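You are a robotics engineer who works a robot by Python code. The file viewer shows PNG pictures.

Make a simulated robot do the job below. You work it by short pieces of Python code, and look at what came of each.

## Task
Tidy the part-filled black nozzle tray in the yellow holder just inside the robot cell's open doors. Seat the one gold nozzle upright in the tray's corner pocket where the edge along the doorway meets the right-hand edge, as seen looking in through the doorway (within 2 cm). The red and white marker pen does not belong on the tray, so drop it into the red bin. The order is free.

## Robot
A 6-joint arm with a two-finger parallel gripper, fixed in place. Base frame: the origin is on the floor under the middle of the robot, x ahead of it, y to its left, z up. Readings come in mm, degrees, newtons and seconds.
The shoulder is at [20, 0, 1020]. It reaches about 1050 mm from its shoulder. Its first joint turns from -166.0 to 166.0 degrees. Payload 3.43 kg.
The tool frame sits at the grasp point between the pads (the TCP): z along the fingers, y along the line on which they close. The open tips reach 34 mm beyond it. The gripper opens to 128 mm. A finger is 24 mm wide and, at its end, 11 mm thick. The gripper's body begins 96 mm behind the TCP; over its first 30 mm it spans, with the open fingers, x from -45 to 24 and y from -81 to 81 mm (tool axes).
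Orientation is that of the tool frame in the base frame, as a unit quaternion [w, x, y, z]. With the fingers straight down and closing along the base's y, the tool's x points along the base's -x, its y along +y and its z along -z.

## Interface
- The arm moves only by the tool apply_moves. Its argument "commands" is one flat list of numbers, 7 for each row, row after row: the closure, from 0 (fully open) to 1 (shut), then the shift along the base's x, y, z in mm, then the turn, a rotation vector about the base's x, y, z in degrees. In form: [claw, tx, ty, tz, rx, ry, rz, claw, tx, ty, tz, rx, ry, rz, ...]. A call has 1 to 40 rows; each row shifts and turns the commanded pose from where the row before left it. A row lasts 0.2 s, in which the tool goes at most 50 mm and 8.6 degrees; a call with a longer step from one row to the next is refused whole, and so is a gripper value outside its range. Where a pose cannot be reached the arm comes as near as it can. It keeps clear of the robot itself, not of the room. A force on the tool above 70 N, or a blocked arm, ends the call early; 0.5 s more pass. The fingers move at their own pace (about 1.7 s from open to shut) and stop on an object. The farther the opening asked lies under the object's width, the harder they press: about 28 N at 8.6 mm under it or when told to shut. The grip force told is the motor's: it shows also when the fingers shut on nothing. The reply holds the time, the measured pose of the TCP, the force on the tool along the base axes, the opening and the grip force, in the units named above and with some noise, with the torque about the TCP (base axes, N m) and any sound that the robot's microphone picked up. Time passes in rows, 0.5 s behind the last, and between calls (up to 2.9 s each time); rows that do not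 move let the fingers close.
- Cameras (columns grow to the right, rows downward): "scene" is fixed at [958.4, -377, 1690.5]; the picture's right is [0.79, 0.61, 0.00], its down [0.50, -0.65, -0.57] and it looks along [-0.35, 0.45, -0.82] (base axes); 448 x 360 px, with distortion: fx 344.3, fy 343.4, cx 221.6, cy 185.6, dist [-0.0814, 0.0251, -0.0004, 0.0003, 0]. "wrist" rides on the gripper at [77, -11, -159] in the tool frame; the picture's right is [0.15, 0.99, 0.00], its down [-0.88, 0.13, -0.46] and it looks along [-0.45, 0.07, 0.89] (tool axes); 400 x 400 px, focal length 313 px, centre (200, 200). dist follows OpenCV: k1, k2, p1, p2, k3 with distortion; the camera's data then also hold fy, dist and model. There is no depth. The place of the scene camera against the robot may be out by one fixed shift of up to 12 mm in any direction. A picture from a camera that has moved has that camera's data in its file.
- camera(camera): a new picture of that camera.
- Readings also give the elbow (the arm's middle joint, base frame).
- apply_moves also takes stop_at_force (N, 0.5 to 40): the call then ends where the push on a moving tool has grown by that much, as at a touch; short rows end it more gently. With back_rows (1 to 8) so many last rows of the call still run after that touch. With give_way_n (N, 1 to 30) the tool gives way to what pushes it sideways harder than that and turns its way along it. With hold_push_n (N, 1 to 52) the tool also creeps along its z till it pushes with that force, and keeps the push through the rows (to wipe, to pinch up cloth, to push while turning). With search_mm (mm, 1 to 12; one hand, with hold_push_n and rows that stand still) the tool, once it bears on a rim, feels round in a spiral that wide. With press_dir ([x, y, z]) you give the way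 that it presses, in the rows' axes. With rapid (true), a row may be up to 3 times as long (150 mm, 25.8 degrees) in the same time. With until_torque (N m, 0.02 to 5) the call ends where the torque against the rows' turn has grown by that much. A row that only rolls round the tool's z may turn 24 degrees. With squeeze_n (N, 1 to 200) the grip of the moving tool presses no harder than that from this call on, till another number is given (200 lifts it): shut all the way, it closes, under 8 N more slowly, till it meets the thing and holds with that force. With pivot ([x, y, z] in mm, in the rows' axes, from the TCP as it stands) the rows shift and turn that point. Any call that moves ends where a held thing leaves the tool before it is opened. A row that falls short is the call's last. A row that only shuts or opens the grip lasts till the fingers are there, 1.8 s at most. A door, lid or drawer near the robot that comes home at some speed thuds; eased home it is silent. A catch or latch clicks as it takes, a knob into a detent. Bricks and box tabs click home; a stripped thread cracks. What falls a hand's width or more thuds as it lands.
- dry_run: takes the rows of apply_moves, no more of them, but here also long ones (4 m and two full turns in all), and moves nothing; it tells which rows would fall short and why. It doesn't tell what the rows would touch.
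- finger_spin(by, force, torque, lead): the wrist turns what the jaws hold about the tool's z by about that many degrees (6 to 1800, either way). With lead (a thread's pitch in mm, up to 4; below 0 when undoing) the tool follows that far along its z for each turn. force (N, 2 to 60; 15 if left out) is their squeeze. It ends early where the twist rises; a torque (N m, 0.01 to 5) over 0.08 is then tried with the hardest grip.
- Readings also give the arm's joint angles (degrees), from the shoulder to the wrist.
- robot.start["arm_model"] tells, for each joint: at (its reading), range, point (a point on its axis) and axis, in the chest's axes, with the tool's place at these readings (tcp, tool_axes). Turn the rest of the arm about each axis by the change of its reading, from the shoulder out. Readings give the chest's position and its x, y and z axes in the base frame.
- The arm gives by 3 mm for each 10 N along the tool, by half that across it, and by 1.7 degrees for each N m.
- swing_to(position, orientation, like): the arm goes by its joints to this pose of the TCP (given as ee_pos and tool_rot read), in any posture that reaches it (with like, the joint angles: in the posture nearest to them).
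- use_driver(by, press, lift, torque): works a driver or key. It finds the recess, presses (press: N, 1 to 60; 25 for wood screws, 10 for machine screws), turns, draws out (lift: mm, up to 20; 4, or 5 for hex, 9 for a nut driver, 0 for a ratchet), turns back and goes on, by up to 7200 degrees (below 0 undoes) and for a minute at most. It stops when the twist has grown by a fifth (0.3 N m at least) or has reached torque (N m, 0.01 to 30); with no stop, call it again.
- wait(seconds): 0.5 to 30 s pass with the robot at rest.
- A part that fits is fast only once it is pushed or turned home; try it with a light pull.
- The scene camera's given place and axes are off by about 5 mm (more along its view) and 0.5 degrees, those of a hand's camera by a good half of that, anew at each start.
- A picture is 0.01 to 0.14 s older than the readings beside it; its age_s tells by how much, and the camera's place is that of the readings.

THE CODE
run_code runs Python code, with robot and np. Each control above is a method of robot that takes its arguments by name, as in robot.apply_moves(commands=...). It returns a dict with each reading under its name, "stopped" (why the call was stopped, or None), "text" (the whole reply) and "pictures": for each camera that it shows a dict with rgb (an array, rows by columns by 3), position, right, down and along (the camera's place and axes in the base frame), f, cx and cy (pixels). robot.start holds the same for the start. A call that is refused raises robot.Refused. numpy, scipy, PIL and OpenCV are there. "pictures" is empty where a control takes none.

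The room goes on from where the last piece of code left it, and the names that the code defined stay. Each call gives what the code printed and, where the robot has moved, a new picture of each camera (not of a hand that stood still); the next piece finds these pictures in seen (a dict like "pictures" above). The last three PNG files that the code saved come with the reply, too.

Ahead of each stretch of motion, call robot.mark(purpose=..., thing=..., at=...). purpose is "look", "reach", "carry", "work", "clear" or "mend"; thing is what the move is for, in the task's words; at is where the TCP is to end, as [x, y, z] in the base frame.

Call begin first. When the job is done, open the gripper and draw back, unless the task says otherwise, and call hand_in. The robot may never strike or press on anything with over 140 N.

Request:
begin()

```text
The code runs in /workdir/runs/start0.
time_s: 0.0
ee_pos: [476.6, 231.1, 1156.5]
tool_rot: [0.0, 0.0, 1.0, 0.0]
force: [-0.1, 0.4, 0.2]
torque: [0.03, -0.01, -0.01]
grip_width: 128.1
grip_force: 0.1
joint angles: [-26.9, 9.9, 0.0, 85.2, 0.0, 84.8, 26.9]
elbow: [115.0, 49.3, 1403.7]
chest position: [0.8, 0.7, 1018.3]
chest axes: [[1.0, -0.0004, -0.0003], [0.0004, 1.0, 0.0], [0.0003, 0.0, 1.0]]
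at 0 s; pictures: scene, wrist
```

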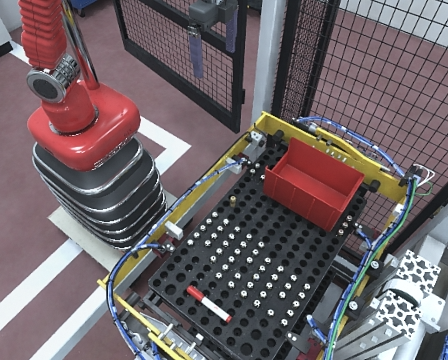

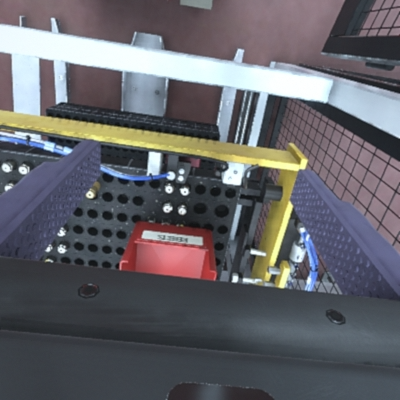

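```python
from PIL import Image
import cv2
print(robot.start.keys())
for k,v in robot.start['pictures'].items():
    print(k,{a:b for a,b in v.items() if a!='rgb'})
print(robot.start['arm_model'])
S=robot.start['pictures']['scene'];W=robot.start['pictures']['wrist']
def up(p,name,box=None,s=3):
    im=Image.fromarray(np.asarray(p['rgb']).astype(np.uint8))
    if box: im=im.crop(box)
    im=im.resize((im.width*s,im.height*s),Image.BICUBIC); im.save(name)
up(S,'s.png',(100,100,448,360),4);up(W,'w.png',None,3)
```

```text
dict_keys(['stopped', 'text', 'time_s', 'ee_pos', 'tool_rot', 'force', 'torque', 'grip_width', 'grip_force', 'joint angles', 'elbow', 'chest position', 'chest axes', 'pictures', 'arm_model'])
scene {'position': array([ 958.4, -377. , 1690.5]), 'right': array([0.7931, 0.6091, 0.    ]), 'down': array([ 0.5018, -0.6533, -0.5669]), 'along': array([-0.3453,  0.4496, -0.8238]), 'f': 344.3, 'cx': 221.6, 'cy': 185.6, 'fy': 343.4, 'dist': array([-0.0814,  0.0251, -0.0004,  0.0003,  0.    ]), 'model': 'radial', 'age_s': 0.078}
wrist {'position': array([ 399.1,  220. , 1316.6]), 'right': array([-1.461e-01,  9.892e-01,  6.000e-04]), 'down': array([0.8803, 0.1298, 0.4564]), 'along': array([ 0.4514,  0.0673, -0.8898]), 'f': 313.2, 'cx': 200.0, 'cy': 200.0, 'age_s': 0.035}
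{'at': [-26.91, 9.9, 0.0, 85.22, -0.02, 84.83, 26.92], 'range': [[-164.0, 164.0], [-84.0, 118.0], [0.0, 0.0], [2.0, 147.0], [-164.0, 164.0], [-115.0, 115.0], [-172.0, 172.0]], 'point': [[19.8, 0.0, -173.5], [19.7, 0.0, 1.5], [38.0, 9.3, 119.2], [115.9, 48.8, 387.1], [233.2, 108.3, 415.6], [475.7, 231.4, 391.3], [475.8, 231.4, 321.3]], 'axis': [[0.0003, 0.0, -1.0], [-0.4525, 0.8917, -0.0001], [0.0, 0.0, 0.0], [-0.4525, 0.8917, -0.0001], [0.8882, 0.4507, -0.0889], [-0.4526, 0.8917, -0.0004], [0.0013, 0.0002, -1.0]], 'slides': [False, False, False, False, False, False, False], 'tcp': [476.1, 231.5, 140.3], 'tool_axes': [[-1.0, 0.0002, -0.0013], [0.0002, 1.0, 0.0002], [0.0013, 0.0002, -1.0]]}
at 0 s; pictures: s.png, w.png
```

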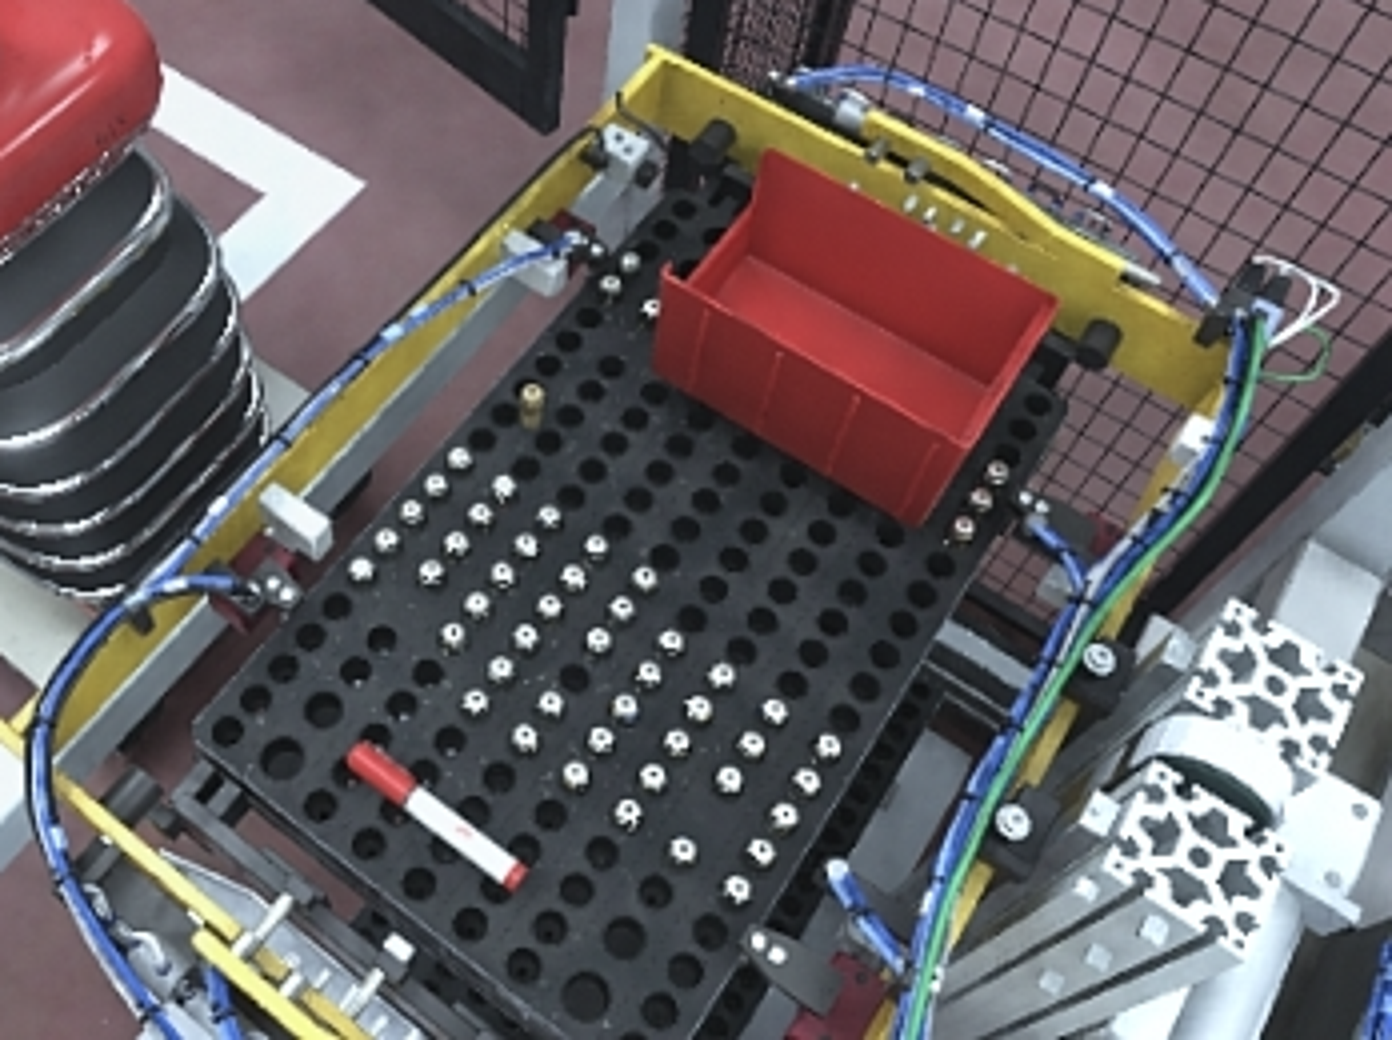

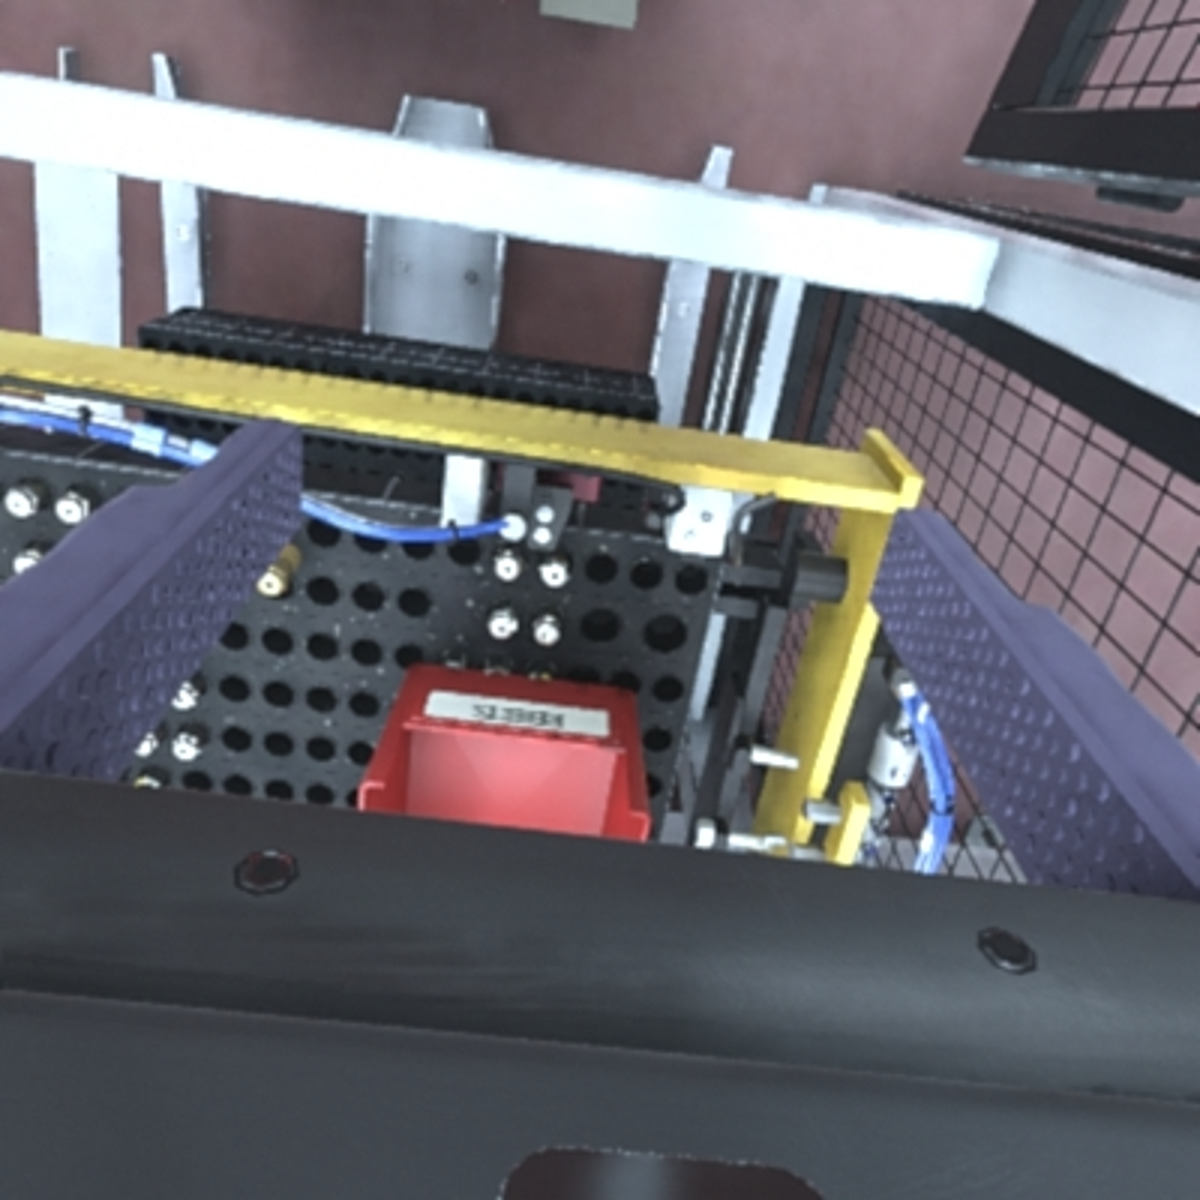

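```python
def ray(p,u,v):
    f=p['f'];fy=p.get('fy',f)
    if 'dist' in p:
        K=np.array([[f,0,p['cx']],[0,fy,p['cy']],[0,0,1]])
        x,y=cv2.undistortPoints(np.array([[[u,v]]],float),K,np.array(p['dist'])).ravel()
    else: x=(u-p['cx'])/f;y=(v-p['cy'])/fy
    d=np.array(p['along'])+x*np.array(p['right'])+y*np.array(p['down'])
    return np.array(p['position'],float),d/np.linalg.norm(d)
def proj(p,X):
    X=np.array(X,float)-p['position'];c=np.array([X@p['right'],X@p['down'],X@p['along']])
    x,y=c[0]/c[2],c[1]/c[2]
    if 'dist' in p:
        k1,k2,p1,p2,k3=p['dist'];r=x*x+y*y;s=1+k1*r+k2*r*r+k3*r**3
        x,y=x*s+2*p1*x*y+p2*(r+2*x*x),y*s+p1*(r+2*y*y)+2*p2*x*y
    return np.array([p['cx']+p['f']*x,p['cy']+p.get('fy',p['f'])*y])
def tri(*rs):
    A=np.zeros((3,3));b=np.zeros(3)
    for o,d in rs:
        M=np.eye(3)-np.outer(d,d);A+=M;b+=M@o
    X=np.linalg.solve(A,b)
    return X.round(1),[round(float(np.linalg.norm(np.cross(X-o,d))),1) for o,d in rs]
def onz(p,u,v,z):
    o,d=ray(p,u,v);return (o+d*(z-o[2])/d[2]).round(1)
sz=lambda u,v:(100+u/4-0.5,100+v/4-.5)
wz=lambda u,v:(u/3-.5,v/3-.5)
for n,a,b in [('gold top',(532,396),(272,582)),('n1',(611,287),(507,566)),('n2',(630,262),(554,573)),('n3',(652,308),(502,625)),('farcorner pocket',(684,209),(690,578)),('p',(667,231),(646,573)),('yellow corner',(652,47),(912,480)),('n4',(459,458),(70,508)),('n5',(436,484),(20,500)),('bin front L',(667,265),(362,785)),('bin front R',(766,150),(648,815))]:
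    print(n,tri(ray(S,*sz(*a)),ray(W,*wz(*b))))
up(S,'s.png',(140,170,280,330),8)
up(W,'w.png',(0,130,260,290),5)
```

```text
gold top (array([655.4,  70.3, 840.2]), [0.3, 0.3])
n1 (array([636.5, 200.2, 820.2]), [0.7, 0.7])
n2 (array([635.5, 227.8, 823.4]), [0.7, 0.7])
n3 (array([674.5, 201.2, 822.6]), [0.6, 0.6])
farcorner pocket (array([634.2, 310. , 809.9]), [2.0, 2.0])
p (array([635.4, 283.3, 808.1]), [1.6, 1.6])
yellow corner (array([536.4, 399.3, 869.9]), [1.7, 1.7])
n4 (array([635.3, -19.9, 850.5]), [18.1, 18.1])
n5 (array([634.8, -45.5, 850.1]), [18.4, 18.4])
bin front L (array([703.3, 149.4, 951.2]), [3.2, 3.2])
bin front R (array([702.2, 288.7, 947. ]), [0.3, 0.3])
at 0 s; pictures: s.png, w.png
```

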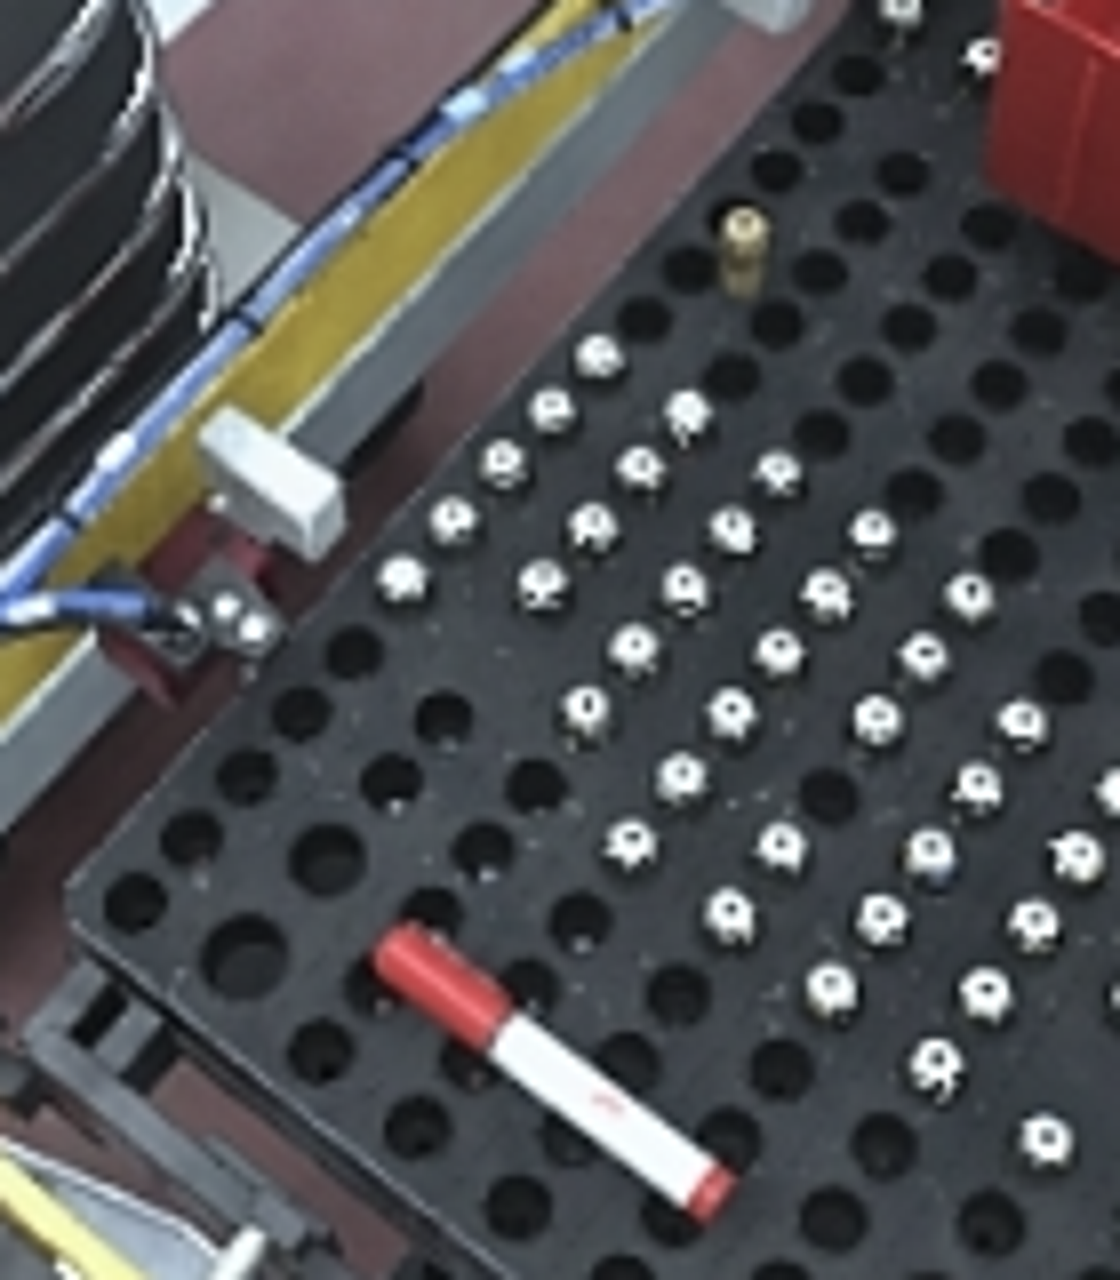

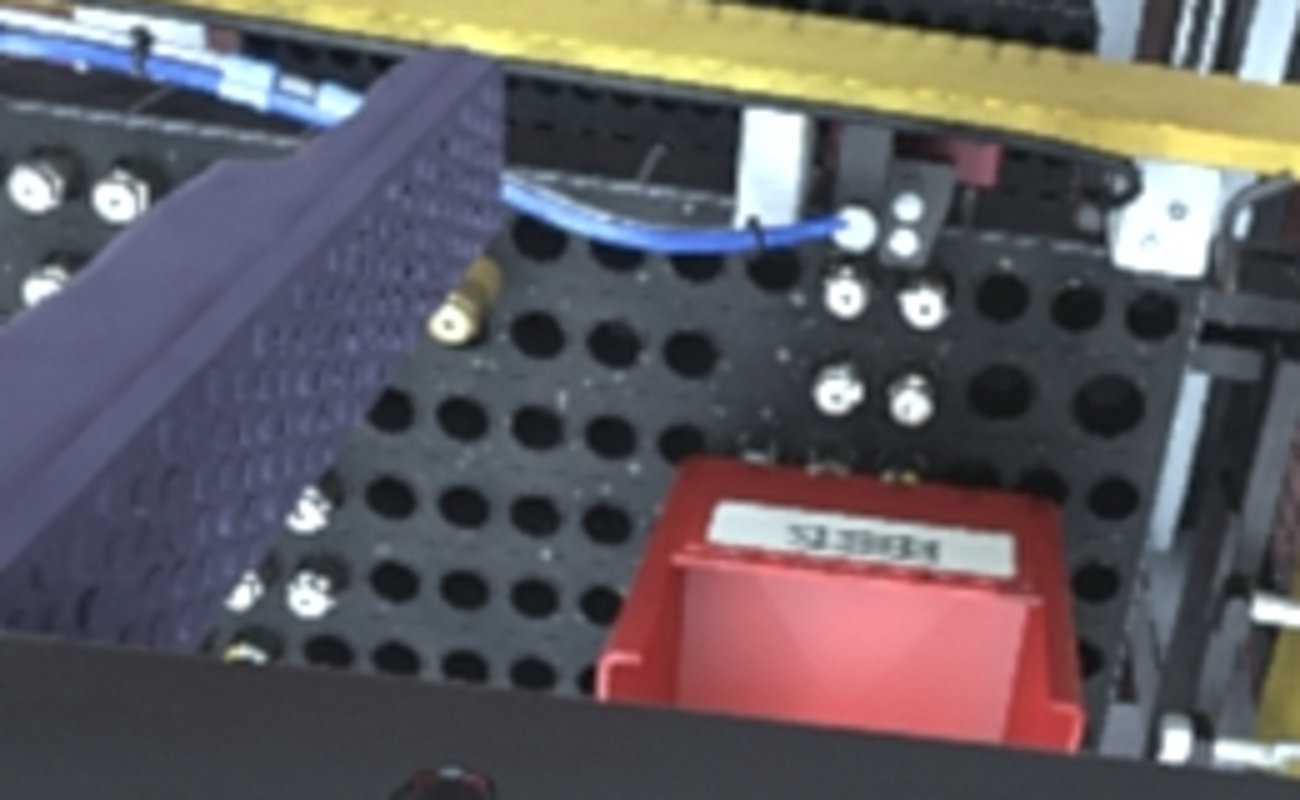

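```python
s8=lambda u,v:(140+u/8-.5,170+v/8-.5)
w5=lambda u,v:(u/5-.5,130+v/5-.5)
for n,a,b in [('gold top',(745,224),(450,323)),('gold base',(741,287),(485,272)),('h',(820,271),(537,335)),('h',(862,220),(613,343)),('h',(901,172),(690,353)),('h',(909,327),(537,428)),('h',(949,275),(610,437)),('h',(865,380),(462,418)),('h',(822,435),(388,410)),('n',(688,408),(45,288)),('n',(598,354),(117,198)),('n',(551,408),(117,198)),('n',(502,461),(117,198)),('n',(502,461),(35,188))]:
    print(n,tri(ray(S,*s8(*a)),ray(W,*w5(*b))))
for z in (805,810):
  print(z)
  for n,a in [('corner',(135,903)),('2',(191,838)),('3',(246,776)),('4',(300,713)),('5',(354,652)),('big',(245,955)),('tray corner',(66,895)),('gold base',(741,287))]:
    print(n,onz(S,*s8(*a),z))
  for n,a in [('cap end',(390,940)),('cap/body',(502,1035)),('end',(720,1202))]:
    print(n,onz(S,*s8(*a),z+9))
for a in [(667,265),(766,150),(1057,300),(970,447)]: print(onz(S,*sz(*a),948))
for a in [(655,370),(918,526)]: print(onz(S,*sz(*a),808))
```

```text
gold top (array([654.8,  70.8, 844.3]), [0.2, 0.2])
gold base (array([655.2,  69.9, 801.7]), [0.0, 0.0])
h (array([675.9,  90.5, 806.7]), [0.7, 0.7])
h (array([675.2, 118.3, 807.1]), [1.1, 1.1])
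h (array([674.8, 145.9, 807.1]), [0.5, 0.5])
h (array([716. ,  90.9, 805.9]), [1.0, 1.0])
h (array([715.4, 118.4, 806.7]), [0.9, 0.9])
h (array([716. ,  62.9, 805.4]), [0.9, 0.9])
h (array([716.7,  35.1, 804.7]), [0.6, 0.6])
n (array([670.8, -31.1, 866.8]), [28.1, 28.1])
n (array([635.3, -19.5, 851.3]), [18.0, 18.0])
n (array([636.3, -33.9, 834.8]), [9.2, 9.2])
n (array([637. , -48.7, 819. ]), [0.1, 0.1])
n (array([636.2, -60.3, 834.9]), [8.7, 8.7])
805
corner [ 640.  -244.7  805. ]
2 [ 639.4 -216.8  805. ]
3 [ 639.2 -189.2  805. ]
4 [ 638.6 -160.9  805. ]
5 [ 638.4 -132.5  805. ]
big [ 680.4 -235.4  805. ]
tray corner [ 620.1 -256.9  805. ]
gold base [656.4  68.2 805. ]
cap end [ 717.  -204.3  814. ]
cap/body [ 765.2 -206.1  814. ]
end [ 851.  -205.4  814. ]
810
corner [ 641.8 -245.5  810. ]
2 [ 641.2 -217.7  810. ]
3 [ 641.1 -190.3  810. ]
4 [ 640.4 -162.1  810. ]
5 [ 640.2 -133.9  810. ]
big [ 682.  -236.2  810. ]
tray corner [ 622.  -257.5  810. ]
gold base [658.1  65.7 810. ]
cap end [ 718.4 -205.3  819. ]
cap/body [ 766.3 -207.   819. ]
end [ 851.7 -206.3  819. ]
[703.7 154.8 948. ]
[702.6 288.2 948. ]
[930.8 292.2 948. ]
[935.  150.3 948. ]
[704.7 163.7 808. ]
[930.3 166.7 808. ]
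at 0 s; pictures: none, as the robot has not moved
```

```python
from scipy.spatial.transform import Rotation as Rot
cmd=np.array(robot.start['ee_pos'],float); claw=0.0; last=robot.start
def rows_for(pts,c1=None,rot=(0,0,0),vmax=42,cspan=(0,1),nmin=3):
    P=[cmd.copy()]+[np.array(p,float) for p in pts]
    # round the corners (Chaikin)
    for _ in range(4):
        if len(P)<3: break
        Q=[P[0]]
        for i in range(len(P)-1):
            if i>0: Q.append(.75*P[i]+.25*P[i+1])
            if i<len(P)-2: Q.append(.25*P[i]+.75*P[i+1])
        Q.append(P[-1]);P=Q
    P=np.array(P);s=np.r_[0,np.cumsum(np.linalg.norm(np.diff(P,axis=0),axis=1))];L=s[-1]
    rot=np.array(rot,float)
    n=nmin
    while True:
        w=np.minimum(1,np.minimum(np.arange(n)+.7,n-np.arange(n)-.3)/3);w/=w.sum()
        if w.max()*L<=vmax and w.max()*np.linalg.norm(rot)<=8: break
        n+=1
    t=np.r_[0,np.cumsum(w)]
    X=np.stack([np.interp(t*L,s,P[:,k]) for k in range(3)],1)
    c1=claw if c1 is None else c1
    R=[]
    for i in range(n):
        a=np.clip(((i+1)/n-cspan[0])/(cspan[1]-cspan[0]),0,1)
        R.append([claw+(c1-claw)*a,*(X[i+1]-X[i]),*(rot*w[i])])
    return np.array(R),X
def show(r):
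    print({k:r[k] for k in ('stopped','time_s','ee_pos','tool_rot','force','torque','grip_width','grip_force')})
    for l in r['text'].split('\n'):
        if 'sound' in l.lower() or 'heard' in l.lower(): print(l)
def run(R,**kw):
    global cmd,claw,last
    R=np.array(R,float)
    r=robot.apply_moves(commands=[float(x) for x in R.ravel()],**kw)
    claw=float(R[-1,0]);last=r
    cmd=np.array(r['ee_pos'],float) if r['stopped'] else cmd+R[:,1:4].sum(0)
    show(r);return r
robot.mark(purpose='reach',thing='gold nozzle',at=[655,70,867])
R,X=rows_for([(655,70,925)],0.66)
r=run(R)
print(r['text'])
```

```text
{'stopped': None, 'time_s': 3.4, 'ee_pos': [655.0, 68.2, 926.3], 'tool_rot': [0.0, -0.001, 1.0, -0.001], 'force': [-1.4, -0.2, -1.1], 'torque': [-0.02, 0.0, 0.01], 'grip_width': 43.8, 'grip_force': 0.0}
time_s: 3.4
ee_pos: [655.0, 68.2, 926.3]
tool_rot: [0.0, -0.001, 1.0, -0.001]
force: [-1.4, -0.2, -1.1]
torque: [-0.02, 0.0, 0.01]
grip_width: 43.8
grip_force: 0.0
joint angles: [-6.3, 35.0, 0.0, 81.6, -0.2, 63.3, 6.3]
elbow: [282.5, 28.4, 1324.0]
joints allow a turn about the tool's z of: [160.0, -170.0]
chest position: [1.0, 0.7, 1018.3]
chest axes: [[1.0, -0.0004, -0.0004], [0.0004, 1.0, 0.0], [0.0004, 0.0, 1.0]]
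at 3 s; pictures: scene, wrist
```

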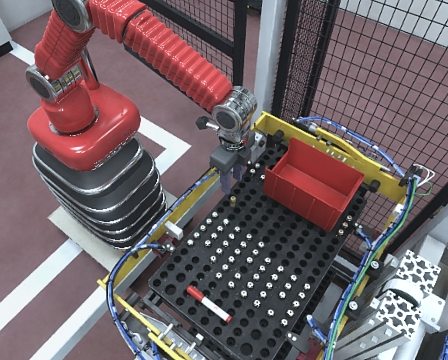

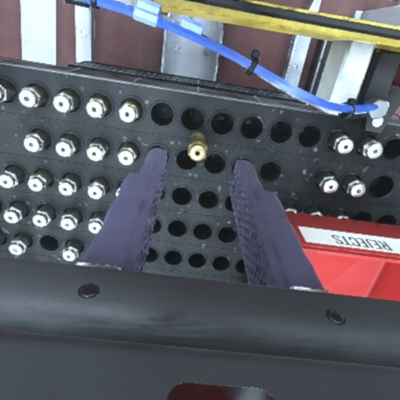

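```python
W1=seen['wrist'];S1=seen['scene']
print({a:b for a,b in W1.items() if a!='rgb'})
r=robot.camera(camera='wrist');print(r['text']);W1b=r['pictures']['wrist']
print({a:b for a,b in W1b.items() if a!='rgb'})
up(W1b,'w.png',(120,90,280,230),8)
up(S1,'s.png',(195,140,275,220),12)
```

```text
{'position': array([ 577.8,   57.6, 1085.1]), 'right': array([-0.1476,  0.989 , -0.0027]), 'down': array([0.8802, 0.1326, 0.4557]), 'along': array([ 0.4512,  0.0648, -0.8901]), 'f': 313.2, 'cx': 200.0, 'cy': 200.0, 'age_s': 0.03}
taken
{'position': array([ 577.8,   57.6, 1085.1]), 'right': array([-0.1476,  0.989 , -0.0027]), 'down': array([0.8802, 0.1326, 0.4557]), 'along': array([ 0.4512,  0.0648, -0.8901]), 'f': 313.2, 'cx': 200.0, 'cy': 200.0, 'age_s': 0.03}
at 3 s; pictures: w.png, s.png
```

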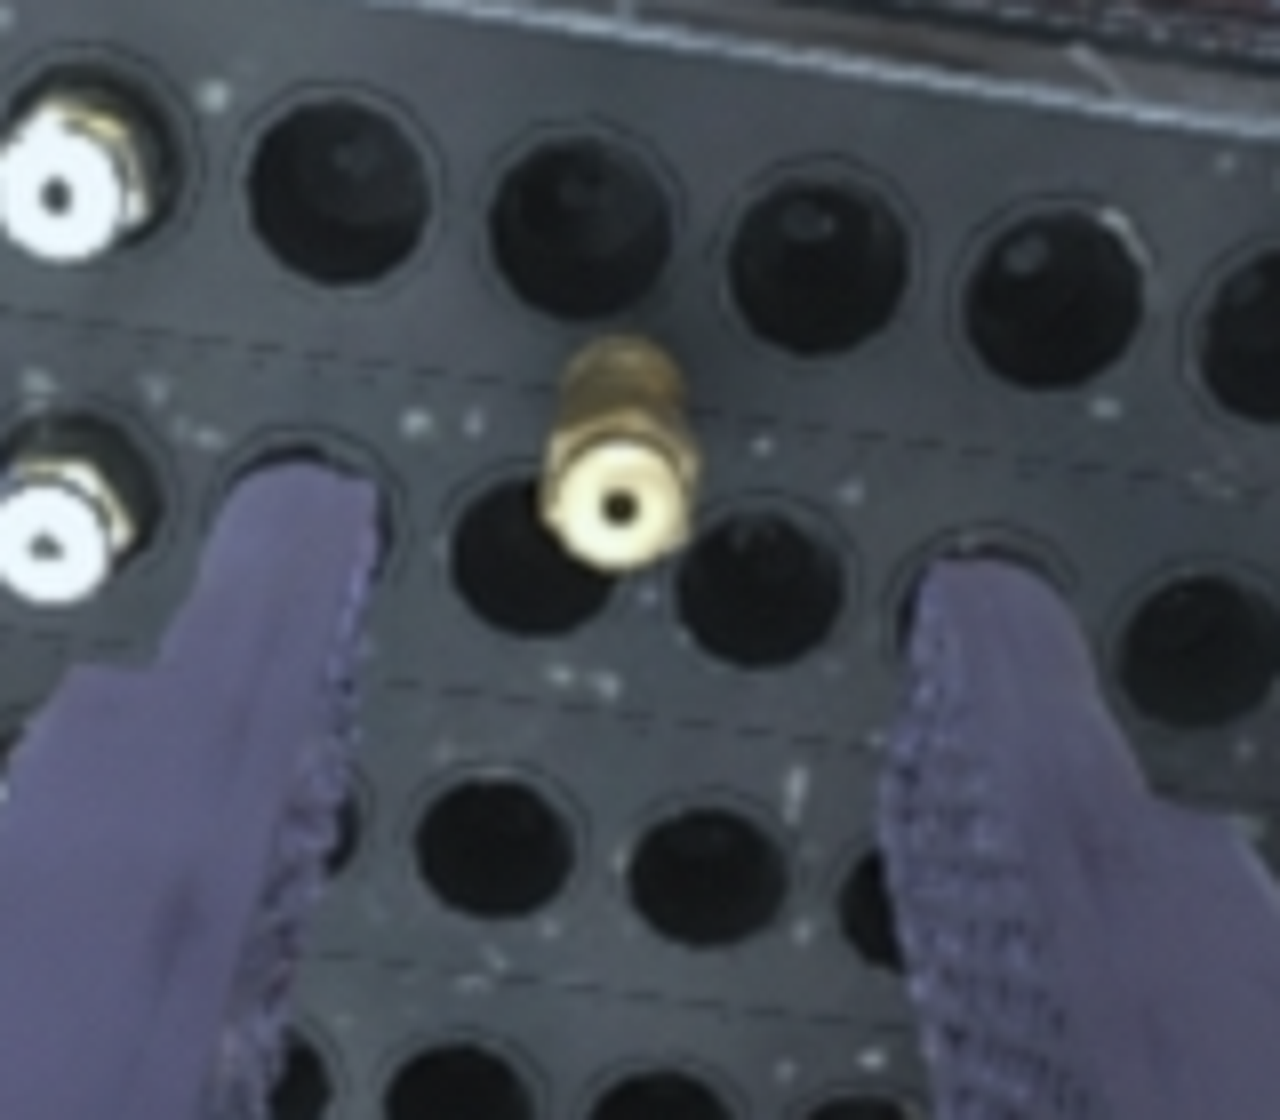

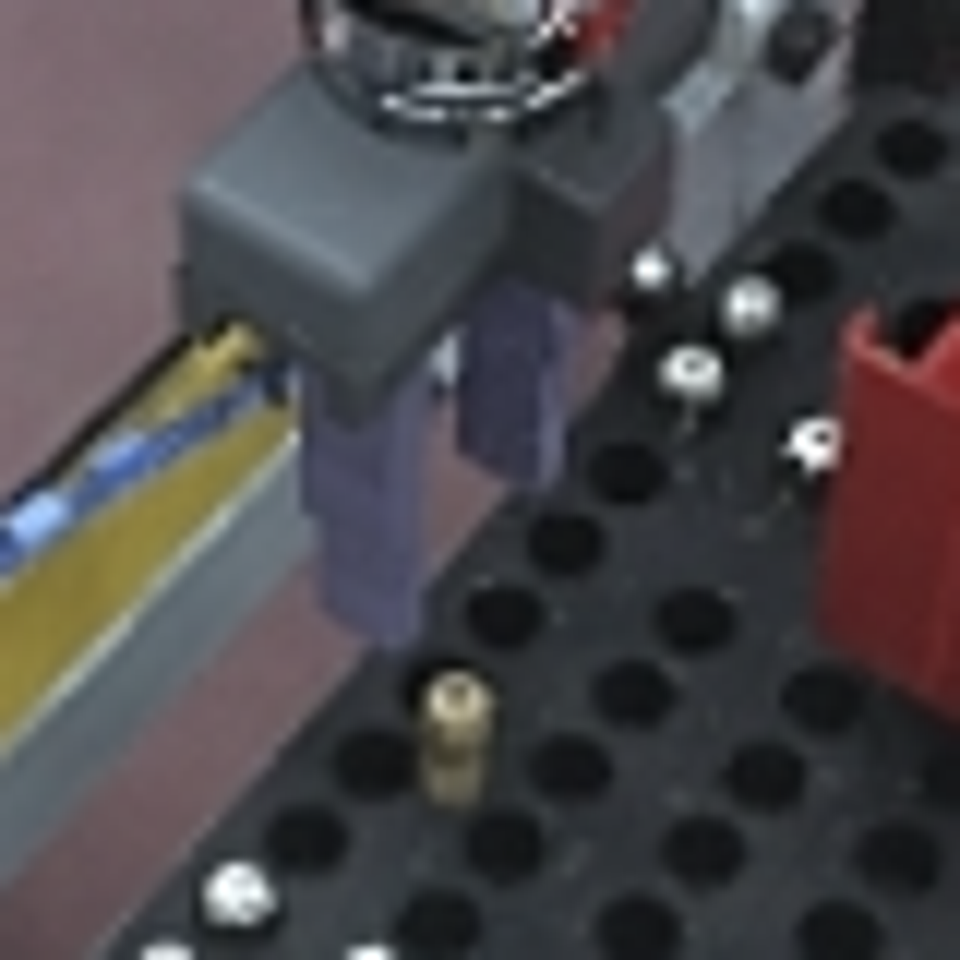

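```python
w8=lambda u,v:(120+u/8-.5,90+v/8-.5)
for n,a,b,c in [('gold top',(745,224),(450,323),(620,508)),('gold base',(741,280),(485,272),(622,395)),('h',(820,271),(537,335),(760,588)),('h',(901,172),(690,353),(1202,650)),('h',(909,327),(537,428),(707,877)),('h',(865,380),(462,418),(493,848))]:
    A,B,C=ray(S,*s8(*a)),ray(W,*w5(*b)),ray(W1,*w8(*c))
    print(n,tri(A,B,C),tri(A,C),tri(B,C))
print('seated top',tri(ray(S,*s8(598,354)),ray(W1,*w8(57,195))),tri(ray(S,*s8(688,408)),ray(W1,*w8(45,546))))
for c in [(340,191),(580,227),(818,264),(1055,299),(535,556),(760,588),(1202,650)]: print(onz(W1,*w8(*c),806))
print('hole dia',onz(W1,*w8(490,215),806),onz(W1,*w8(670,240),806))
print('head',onz(W1,*w8(556,497),843),onz(W1,*w8(683,516),843))
print('hex',onz(W1,*w8(541,470),833),onz(W1,*w8(698,490),833))
print('stem',onz(W1,*w8(560,390),808),onz(W1,*w8(687,400),808))
print('tips', onz(W1,*w8(378,483),926.3-34),onz(W1,*w8(928,562),926.3-34))
im=np.array(Image.fromarray(W1b['rgb']).crop((120,90,280,290)).resize((1280,1600),Image.BICUBIC))
T=np.array(last['ee_pos'])
for sy in(-1,1):
  for sx in(-1,1):
    pts=[((proj(W1,T+[sx*12,sy*21.9,dz])+.5-[120,90])*8).astype(int) for dz in(-34,0,30)]
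    for p in pts: cv2.circle(im,tuple(map(int,p)),4,(0,255,0),-1)
Image.fromarray(im).save('w.png')
```

```text
gold top (array([656. ,  69. , 845.4]), [1.3, 2.4, 3.2]) (array([656.8,  66.9, 850.5]), [0.8, 0.8]) (array([662.2,  66.7, 831.3]), [0.5, 0.5])
gold base (array([655.6,  69. , 805.6]), [1.4, 2.7, 3.6]) (array([656.6,  66.6, 812. ]), [0.7, 0.7]) (array([662.2,  66.4, 788.8]), [0.6, 0.6])
h (array([676.8,  88.6, 807.4]), [1.9, 2.1, 3.3]) (array([677.3,  86.5, 812.1]), [1.8, 1.8]) (array([682.6,  86.8, 793.8]), [0.2, 0.2])
h (array([676.2, 143.3, 807. ]), [2.8, 2.6, 4.7]) (array([676.7, 139.3, 814.2]), [2.7, 2.7]) (array([683.3, 143.3, 791.3]), [0.3, 0.3])
h (array([716.5,  88.9, 806.3]), [2.4, 1.8, 3.4]) (array([716.8,  87.3, 809.8]), [2.4, 2.4]) (array([723.8,  86.9, 792.4]), [0.2, 0.2])
h (array([716.4,  61.2, 806.1]), [1.8, 1.7, 2.7]) (array([716.7,  60.1, 809.1]), [1.8, 1.8]) (array([723.2,  58.6, 793.2]), [0.3, 0.3])
seated top (array([639.6,   4.7, 824.6]), [1.0, 1.0]) (array([678.3,   5.8, 825.2]), [0.1, 0.1])
[639.8  32.4 806. ]
[639.8  58.9 806. ]
[639.9  85.6 806. ]
[639.8 112.5 806. ]
[678.4  58.9 806. ]
[678.4  85.7 806. ]
[678.3 139.1 806. ]
hole dia [639.9  48.9 806. ] [639.7  69.  806. ]
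head [658.6  60.  843. ] [658.7  73.  843. ]
hex [659.2  58.2 833. ] [659.   74.7 833. ]
stem [657.7  59.2 808. ] [656.7  73.5 808. ]
tips [643.1  45.3 892.3] [643.1  90.1 892.3]
at 3 s; pictures: w.png
```

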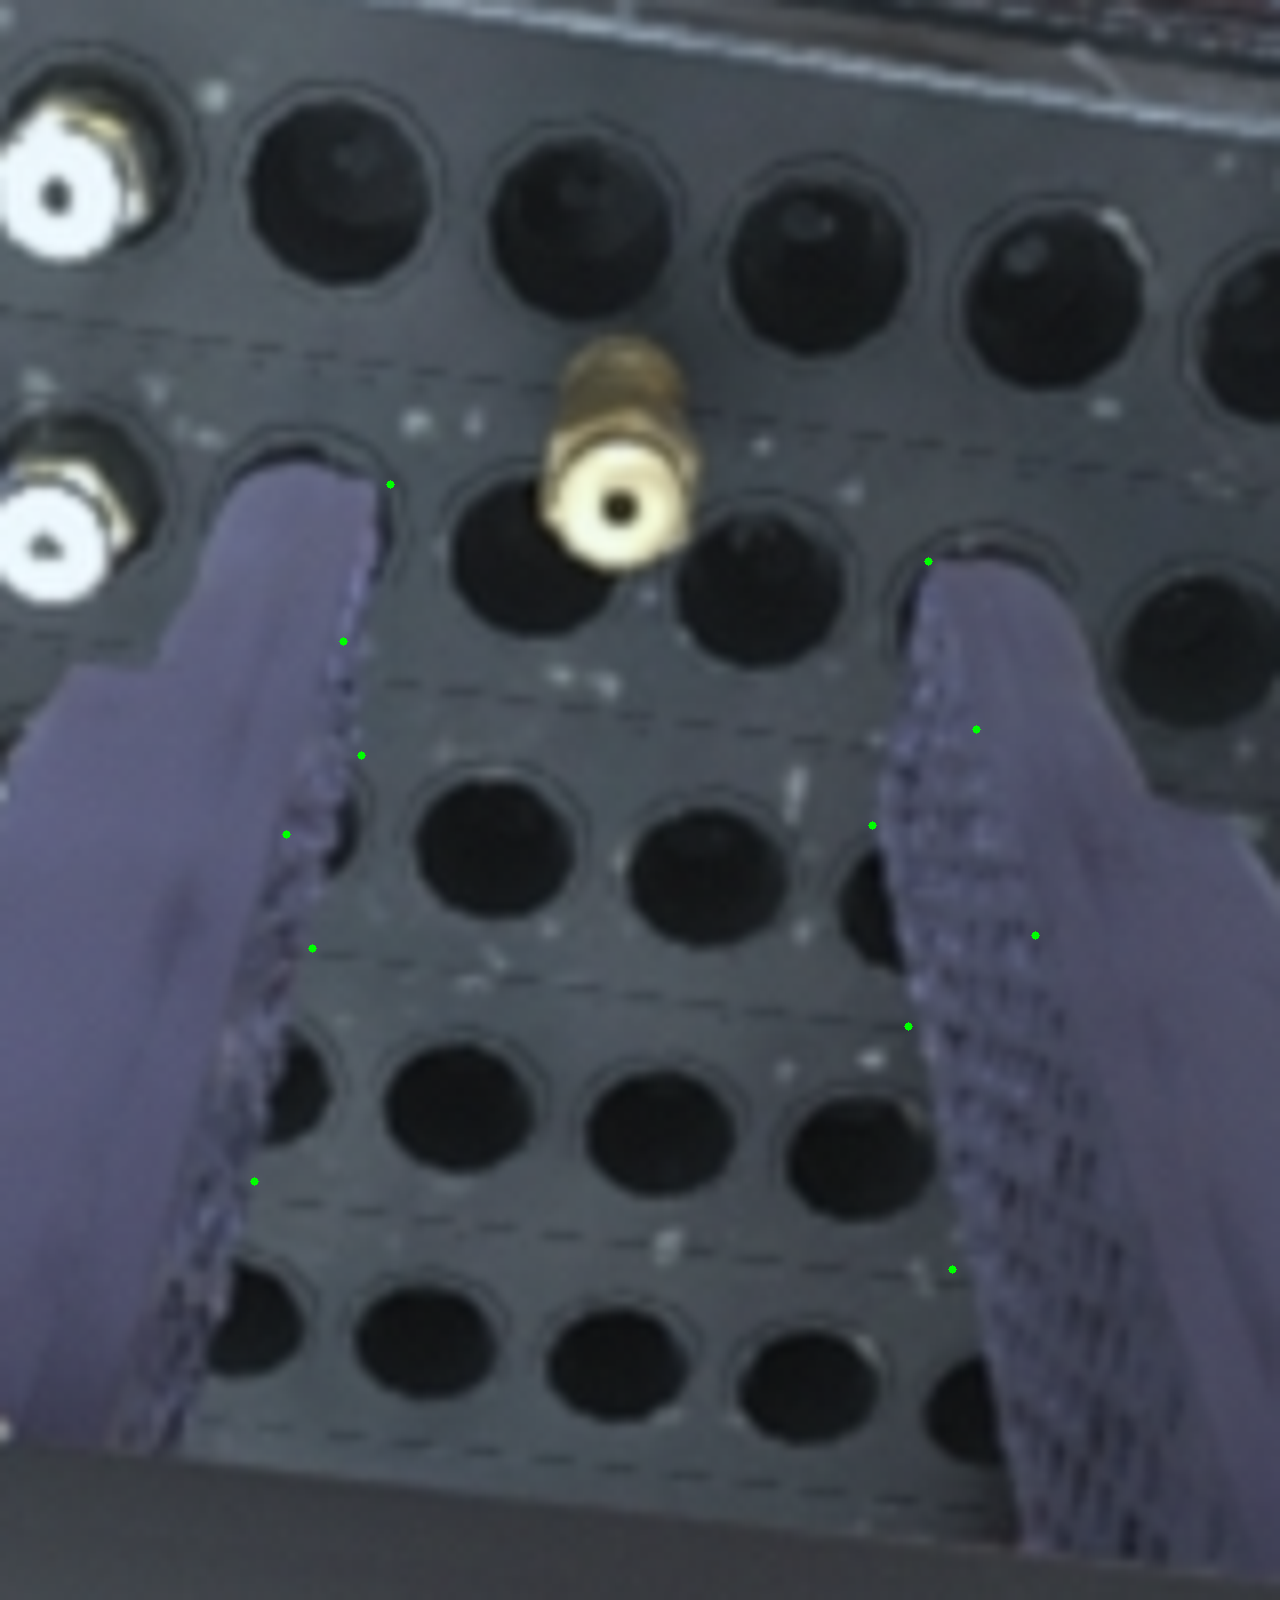

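```python
from scipy import ndimage as ndi
from scipy.optimize import least_squares
def holes(p,z0,rad=10.3):
    g=cv2.cvtColor(np.asarray(p['rgb']).astype(np.uint8),cv2.COLOR_RGB2GRAY).astype(np.float32)
    k=4;G=cv2.resize(g,None,fx=k,fy=k,interpolation=cv2.INTER_CUBIC);G=cv2.GaussianBlur(G,(0,0),2)
    dist=(p['position'][2]-z0)/abs(p['along'][2]);rp=rad*p['f']/dist*k
    ker=cv2.getStructuringElement(cv2.MORPH_ELLIPSE,(int(rp*3)|1,)*2)
    bg=cv2.morphologyEx(G,cv2.MORPH_CLOSE,ker)
    m=(G<0.66*bg).astype(np.uint8)
    cs,_=cv2.findContours(m,cv2.RETR_EXTERNAL,cv2.CHAIN_APPROX_NONE);out=[]
    for c in cs:
        if len(c)<20: continue
        uv=(c[:,0,:][::max(1,len(c)//40)]+.5)/k-.5
        P=np.array([onz(p,u,v,z0)[:2] for u,v in uv])
        A=np.c_[2*P,np.ones(len(P))];s=np.linalg.lstsq(A,(P**2).sum(1),rcond=None)[0]
        R=np.sqrt(s[2]+s[0]**2+s[1]**2);e=np.std(np.linalg.norm(P-s[:2],axis=1))
        if 8<R<12 and e<0.6: out.append((*proj(p,[s[0],s[1],z0]),s[0],s[1],R))
    return np.array(out)
HS=holes(S,806);H0=holes(W,793);H1=holes(W1,793)
np.set_printoptions(suppress=True,precision=1,linewidth=150)
for H in(HS,H0,H1): print(len(H));print(H[np.lexsort((H[:,3],np.round((H[:,2]-640)/40)))][:,2:].tolist() and np.round(H[np.lexsort((H[:,3],np.round((H[:,2]-640)/40)))][:,2:],1).tolist())
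```

```text
64
[[640.4, -244.9, 10.4], [639.7, -189.3, 9.7], [639.1, -161.2, 9.6], [638.7, -133.2, 9.8], [636.7, 34.1, 9.8], [637.0, 62.1, 10.7], [636.8, 117.6, 10.2], [635.4, 146.0, 10.5], [633.6, 285.9, 9.3], [633.9, 314.7, 9.9], [679.8, -194.5, 11.1], [676.9, 62.9, 10.2], [676.4, 90.4, 9.8], [676.5, 118.9, 9.9], [676.0, 146.5, 10.3], [721.1, -244.1, 10.3], [717.5, 35.4, 9.9], [717.1, 62.8, 10.0], [716.8, 91.4, 10.1], [716.9, 118.9, 10.0], [761.0, -243.6, 9.9], [757.9, 34.9, 10.6], [757.3, 63.7, 10.0], [757.3, 91.3, 10.1], [756.6, 119.4, 9.5], [801.4, -243.2, 9.9], [800.1, -159.4, 9.8], [799.9, -75.4, 10.0], [798.0, 35.3, 10.4], [797.9, 64.0, 9.6], [797.6, 92.2, 9.9], [797.0, 120.2, 9.3], [841.5, -243.0, 9.9], [840.9, -158.9, 10.0], [839.1, 8.4, 9.9], [838.9, 36.5, 9.6], [837.9, 64.8, 9.8], [837.3, 92.1, 9.7], [837.3, 120.0, 9.1], [882.0, -242.3, 9.5], [881.4, -214.6, 9.6], [881.1, -186.6, 9.7], [880.8, -158.6, 10.0], [878.7, 9.3, 9.8], [878.5, 36.8, 10.0], [878.0, 64.7, 10.0], [878.0, 92.6, 10.0], [877.4, 120.8, 9.8], [920.7, -158.0, 9.8], [919.0, 9.5, 9.9], [918.8, 37.2, 10.1], [918.2, 65.1, 10.1], [917.9, 93.4, 9.5], [917.8, 120.7, 9.8], [961.6, -213.7, 9.5], [961.3, -185.4, 9.4], [961.1, -157.7, 9.7], [959.3, 9.3, 10.3], [959.1, 37.7, 9.7], [958.5, 65.7, 9.7], [958.2, 93.5, 9.7], [957.8, 121.3, 10.1], [957.8, 149.8, 10.0], [955.8, 289.1, 9.0]]
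18
[[642.7, 256.1, 9.7], [641.8, 313.0, 10.5], [682.7, 86.9, 10.2], [682.7, 115.3, 10.1], [682.6, 144.0, 10.3], [682.4, 261.3, 11.4], [723.2, 59.1, 10.3], [723.1, 87.5, 10.4], [723.2, 115.3, 10.2], [722.5, 312.3, 9.9], [763.6, 30.4, 10.1], [763.6, 59.1, 10.5], [763.8, 87.1, 10.2], [763.6, 115.3, 10.4], [763.7, 312.6, 10.3], [804.3, 30.4, 10.3], [804.4, 58.9, 10.1], [804.1, 87.3, 10.0]]
13
[[643.3, 30.9, 10.2], [643.6, 87.1, 10.3], [643.4, 115.0, 10.3], [643.2, 143.2, 10.3], [643.3, 171.2, 10.1], [683.6, 87.0, 10.5], [723.9, 58.9, 10.6], [722.6, 87.2, 11.5], [764.0, 58.8, 10.5], [763.9, 86.7, 10.5], [804.3, 58.7, 10.3], [804.1, 86.8, 10.4], [804.0, 114.7, 10.5]]
at 3 s; pictures: none, as the robot has not moved
```

```python
def toolR(q): return Rot.from_quat([q[1],q[2],q[3],q[0]]).as_matrix()
def adj(p,t,w,Rt=np.eye(3)):
    q=dict(p);Rm=Rot.from_rotvec(np.radians(Rt@w)).as_matrix()
    q['position']=p['position']+Rt@t
    for k in('right','down','along'): q[k]=Rm@p[k]
    return q
def idx(H,x0,y0):
    o=[]
    for u,v,x,y,R in H:
        if R>10.9: continue
        o.append((u,v,round((x-x0)/40.3),round((y-y0)/28.1)))
    return o
oS=idx(HS,637,35);o0=idx(H0,643,31);o1=idx(H1,643,31)
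Rd=np.diag([-1.,1,-1]);T1=np.array([655,68.2,926.3])
def grid(g,i,j):
    a=np.radians(g[3]);x,y=i*g[4],j*g[5]
    return np.array([g[0]+np.cos(a)*x-np.sin(a)*y,g[1]+np.sin(a)*x+np.cos(a)*y,g[2]])
views=[(W,o0,Rd),(W1,o1,Rd)]
def res(x):
    g=x[:6];r=[]
    s=adj(S,x[6:9],x[9:12])
    for u,v,i,j in oS: r+=list((proj(s,grid(g,i,j))-[u,v])/.2)
    for n,(p,o,Rt) in enumerate(views):
        e=x[18+6*n:24+6*n]
        w=adj(adj(p,x[12:15],x[15:18],Rt),e[:3],e[3:])
        for u,v,i,j in o: r+=list((proj(w,grid(g,i,j))-[u,v])/.25)
        r+=list(e[:3]/.3)+list(e[3:]/.05)
    w=adj(W1,x[12:15],x[15:18],Rd)
    r+=list(((proj(w,T1+[-12,-22.3,-34])+proj(w,T1+[-12,22.3,-34]))/2-(np.array(w8(378,483))+w8(928,562))/2)/[.5,1.5])
    r+=list(x[6:9]/8)+list(x[9:12]/.4)+list(x[12:15]/2)+list(x[15:18]/.25)
    return np.array(r)
f=least_squares(res,np.r_[643,31,793,0,40.3,28.1,np.zeros(12+6*len(views))]);x=f.x
np.set_printoptions(precision=2)
print(x,f.cost,len(f.fun));print(np.sqrt(np.diag(np.linalg.inv(f.jac.T@f.jac)))[:6])
cS=lambda p:adj(p,x[6:9],x[9:12]);cW=lambda p,Rt=Rd:adj(p,x[12:15],x[15:18],Rt)
print('gold top',tri(ray(cS(S),*s8(745,224)),ray(cW(W),*w5(450,323)),ray(cW(W1),*w8(620,508))))
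print('base',onz(cW(W1),*w8(623,398),x[2]))
print('seated top',tri(ray(cS(S),*s8(598,354)),ray(cW(W1),*w8(57,195))),tri(ray(cS(S),*s8(688,408)),ray(cW(W1),*w8(45,546))))
print('corner',grid(x,0,-10))
```

```text
[644.57  31.53 789.87   0.06  40.83  28.37   5.04 -11.84  -1.49  -0.04  -0.18  -0.61   0.54  -0.17   0.03  -0.16  -0.16  -0.13  -0.06  -0.01  -0.08
   0.     0.03  -0.     0.05   0.03   0.08   0.    -0.03   0.01] 20.140301880843175 210
[1.15 0.62 2.15 0.17 0.11 0.07]
gold top (array([663.4,  67.8, 830.2]), [0.1, 0.2, 0.2])
base [663.1  67.7 789.9]
seated top (array([645.1,   2.2, 805.7]), [0.2, 0.2]) (array([685.5,   3.1, 807.5]), [0.0, 0.0])
corner [ 644.87 -252.14  789.87]
at 3 s; pictures: none, as the robot has not moved
```

```python
for n,a,b in [('bin front L',(667,265),(362,785)),('bin front R',(766,150),(648,815))]:
    print(n,tri(ray(cS(S),*sz(*a)),ray(cW(W),*wz(*b))))
robot.mark(purpose='reach',thing='gold nozzle',at=[663,68,852])
R,X=rows_for([(663.2,68.5,885),(663.2,68.5,851.5)],0.73,vmax=20)
r=run(R)
```

```text
bin front L (array([713.6, 147.6, 938.9]), [2.1, 2.1])
bin front R (array([713.4, 291.6, 932.8]), [1.6, 1.6])
{'stopped': None, 'time_s': 5.0, 'ee_pos': [663.5, 67.8, 852.6], 'tool_rot': [-0.001, -0.001, 1.0, -0.002], 'force': [0.2, 0.5, 0.5], 'torque': [-0.02, -0.02, 0.0], 'grip_width': 36.0, 'grip_force': 0.1}
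at 5 s; pictures: scene, wrist
```

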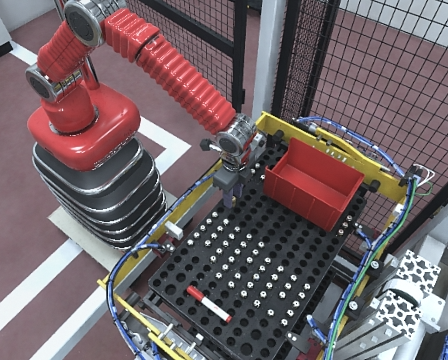

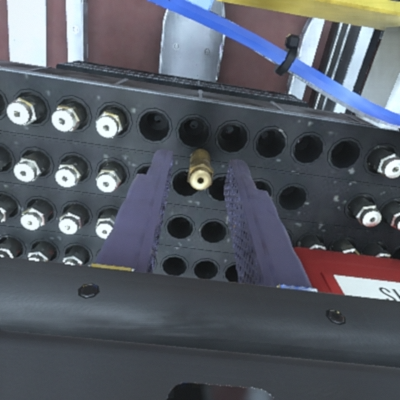

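```python
W2=seen['wrist'];S2=seen['scene'];T2=np.array(last['ee_pos'])
H2=holes(W2,790);print(H2[:,2:])
views.append((W2,idx(H2,644,31.5),Rd))
f=least_squares(res,np.r_[x,np.zeros(6)]);x=f.x;print(x[:18],f.cost,len(f.fun));print(np.sqrt(np.diag(np.linalg.inv(f.jac.T@f.jac)))[:6])
up(W2,'w.png',(150,120,250,220),12)
up(W2,'w2.png',(0,80,140,250),8)
print((proj(cW(W2),[663.4,67.8,830.2])+.5-[150,120])*12)
```

```text
[[767.16  88.96  10.56]
 [767.33  60.7   10.56]
 [724.94  89.28  11.85]
 [726.55  60.74  10.78]
 [681.27 117.83   9.01]
 [644.6  174.21  10.56]
 [644.65 146.09  10.65]
 [641.11 145.29   9.38]
 [644.96 117.59  10.43]
 [645.16  88.99  10.49]
 [644.97  32.16  10.6 ]]
[644.01  32.75 791.5    0.07  40.64  28.28   2.22 -10.73  -4.04   0.07  -0.23  -0.62   0.47  -0.9   -0.05  -0.41  -0.14  -0.03] 349.4964772491316 236
[1.08 0.48 1.99 0.16 0.09 0.06]
[583.63 708.73]
at 5 s; pictures: w.png, w2.png
```

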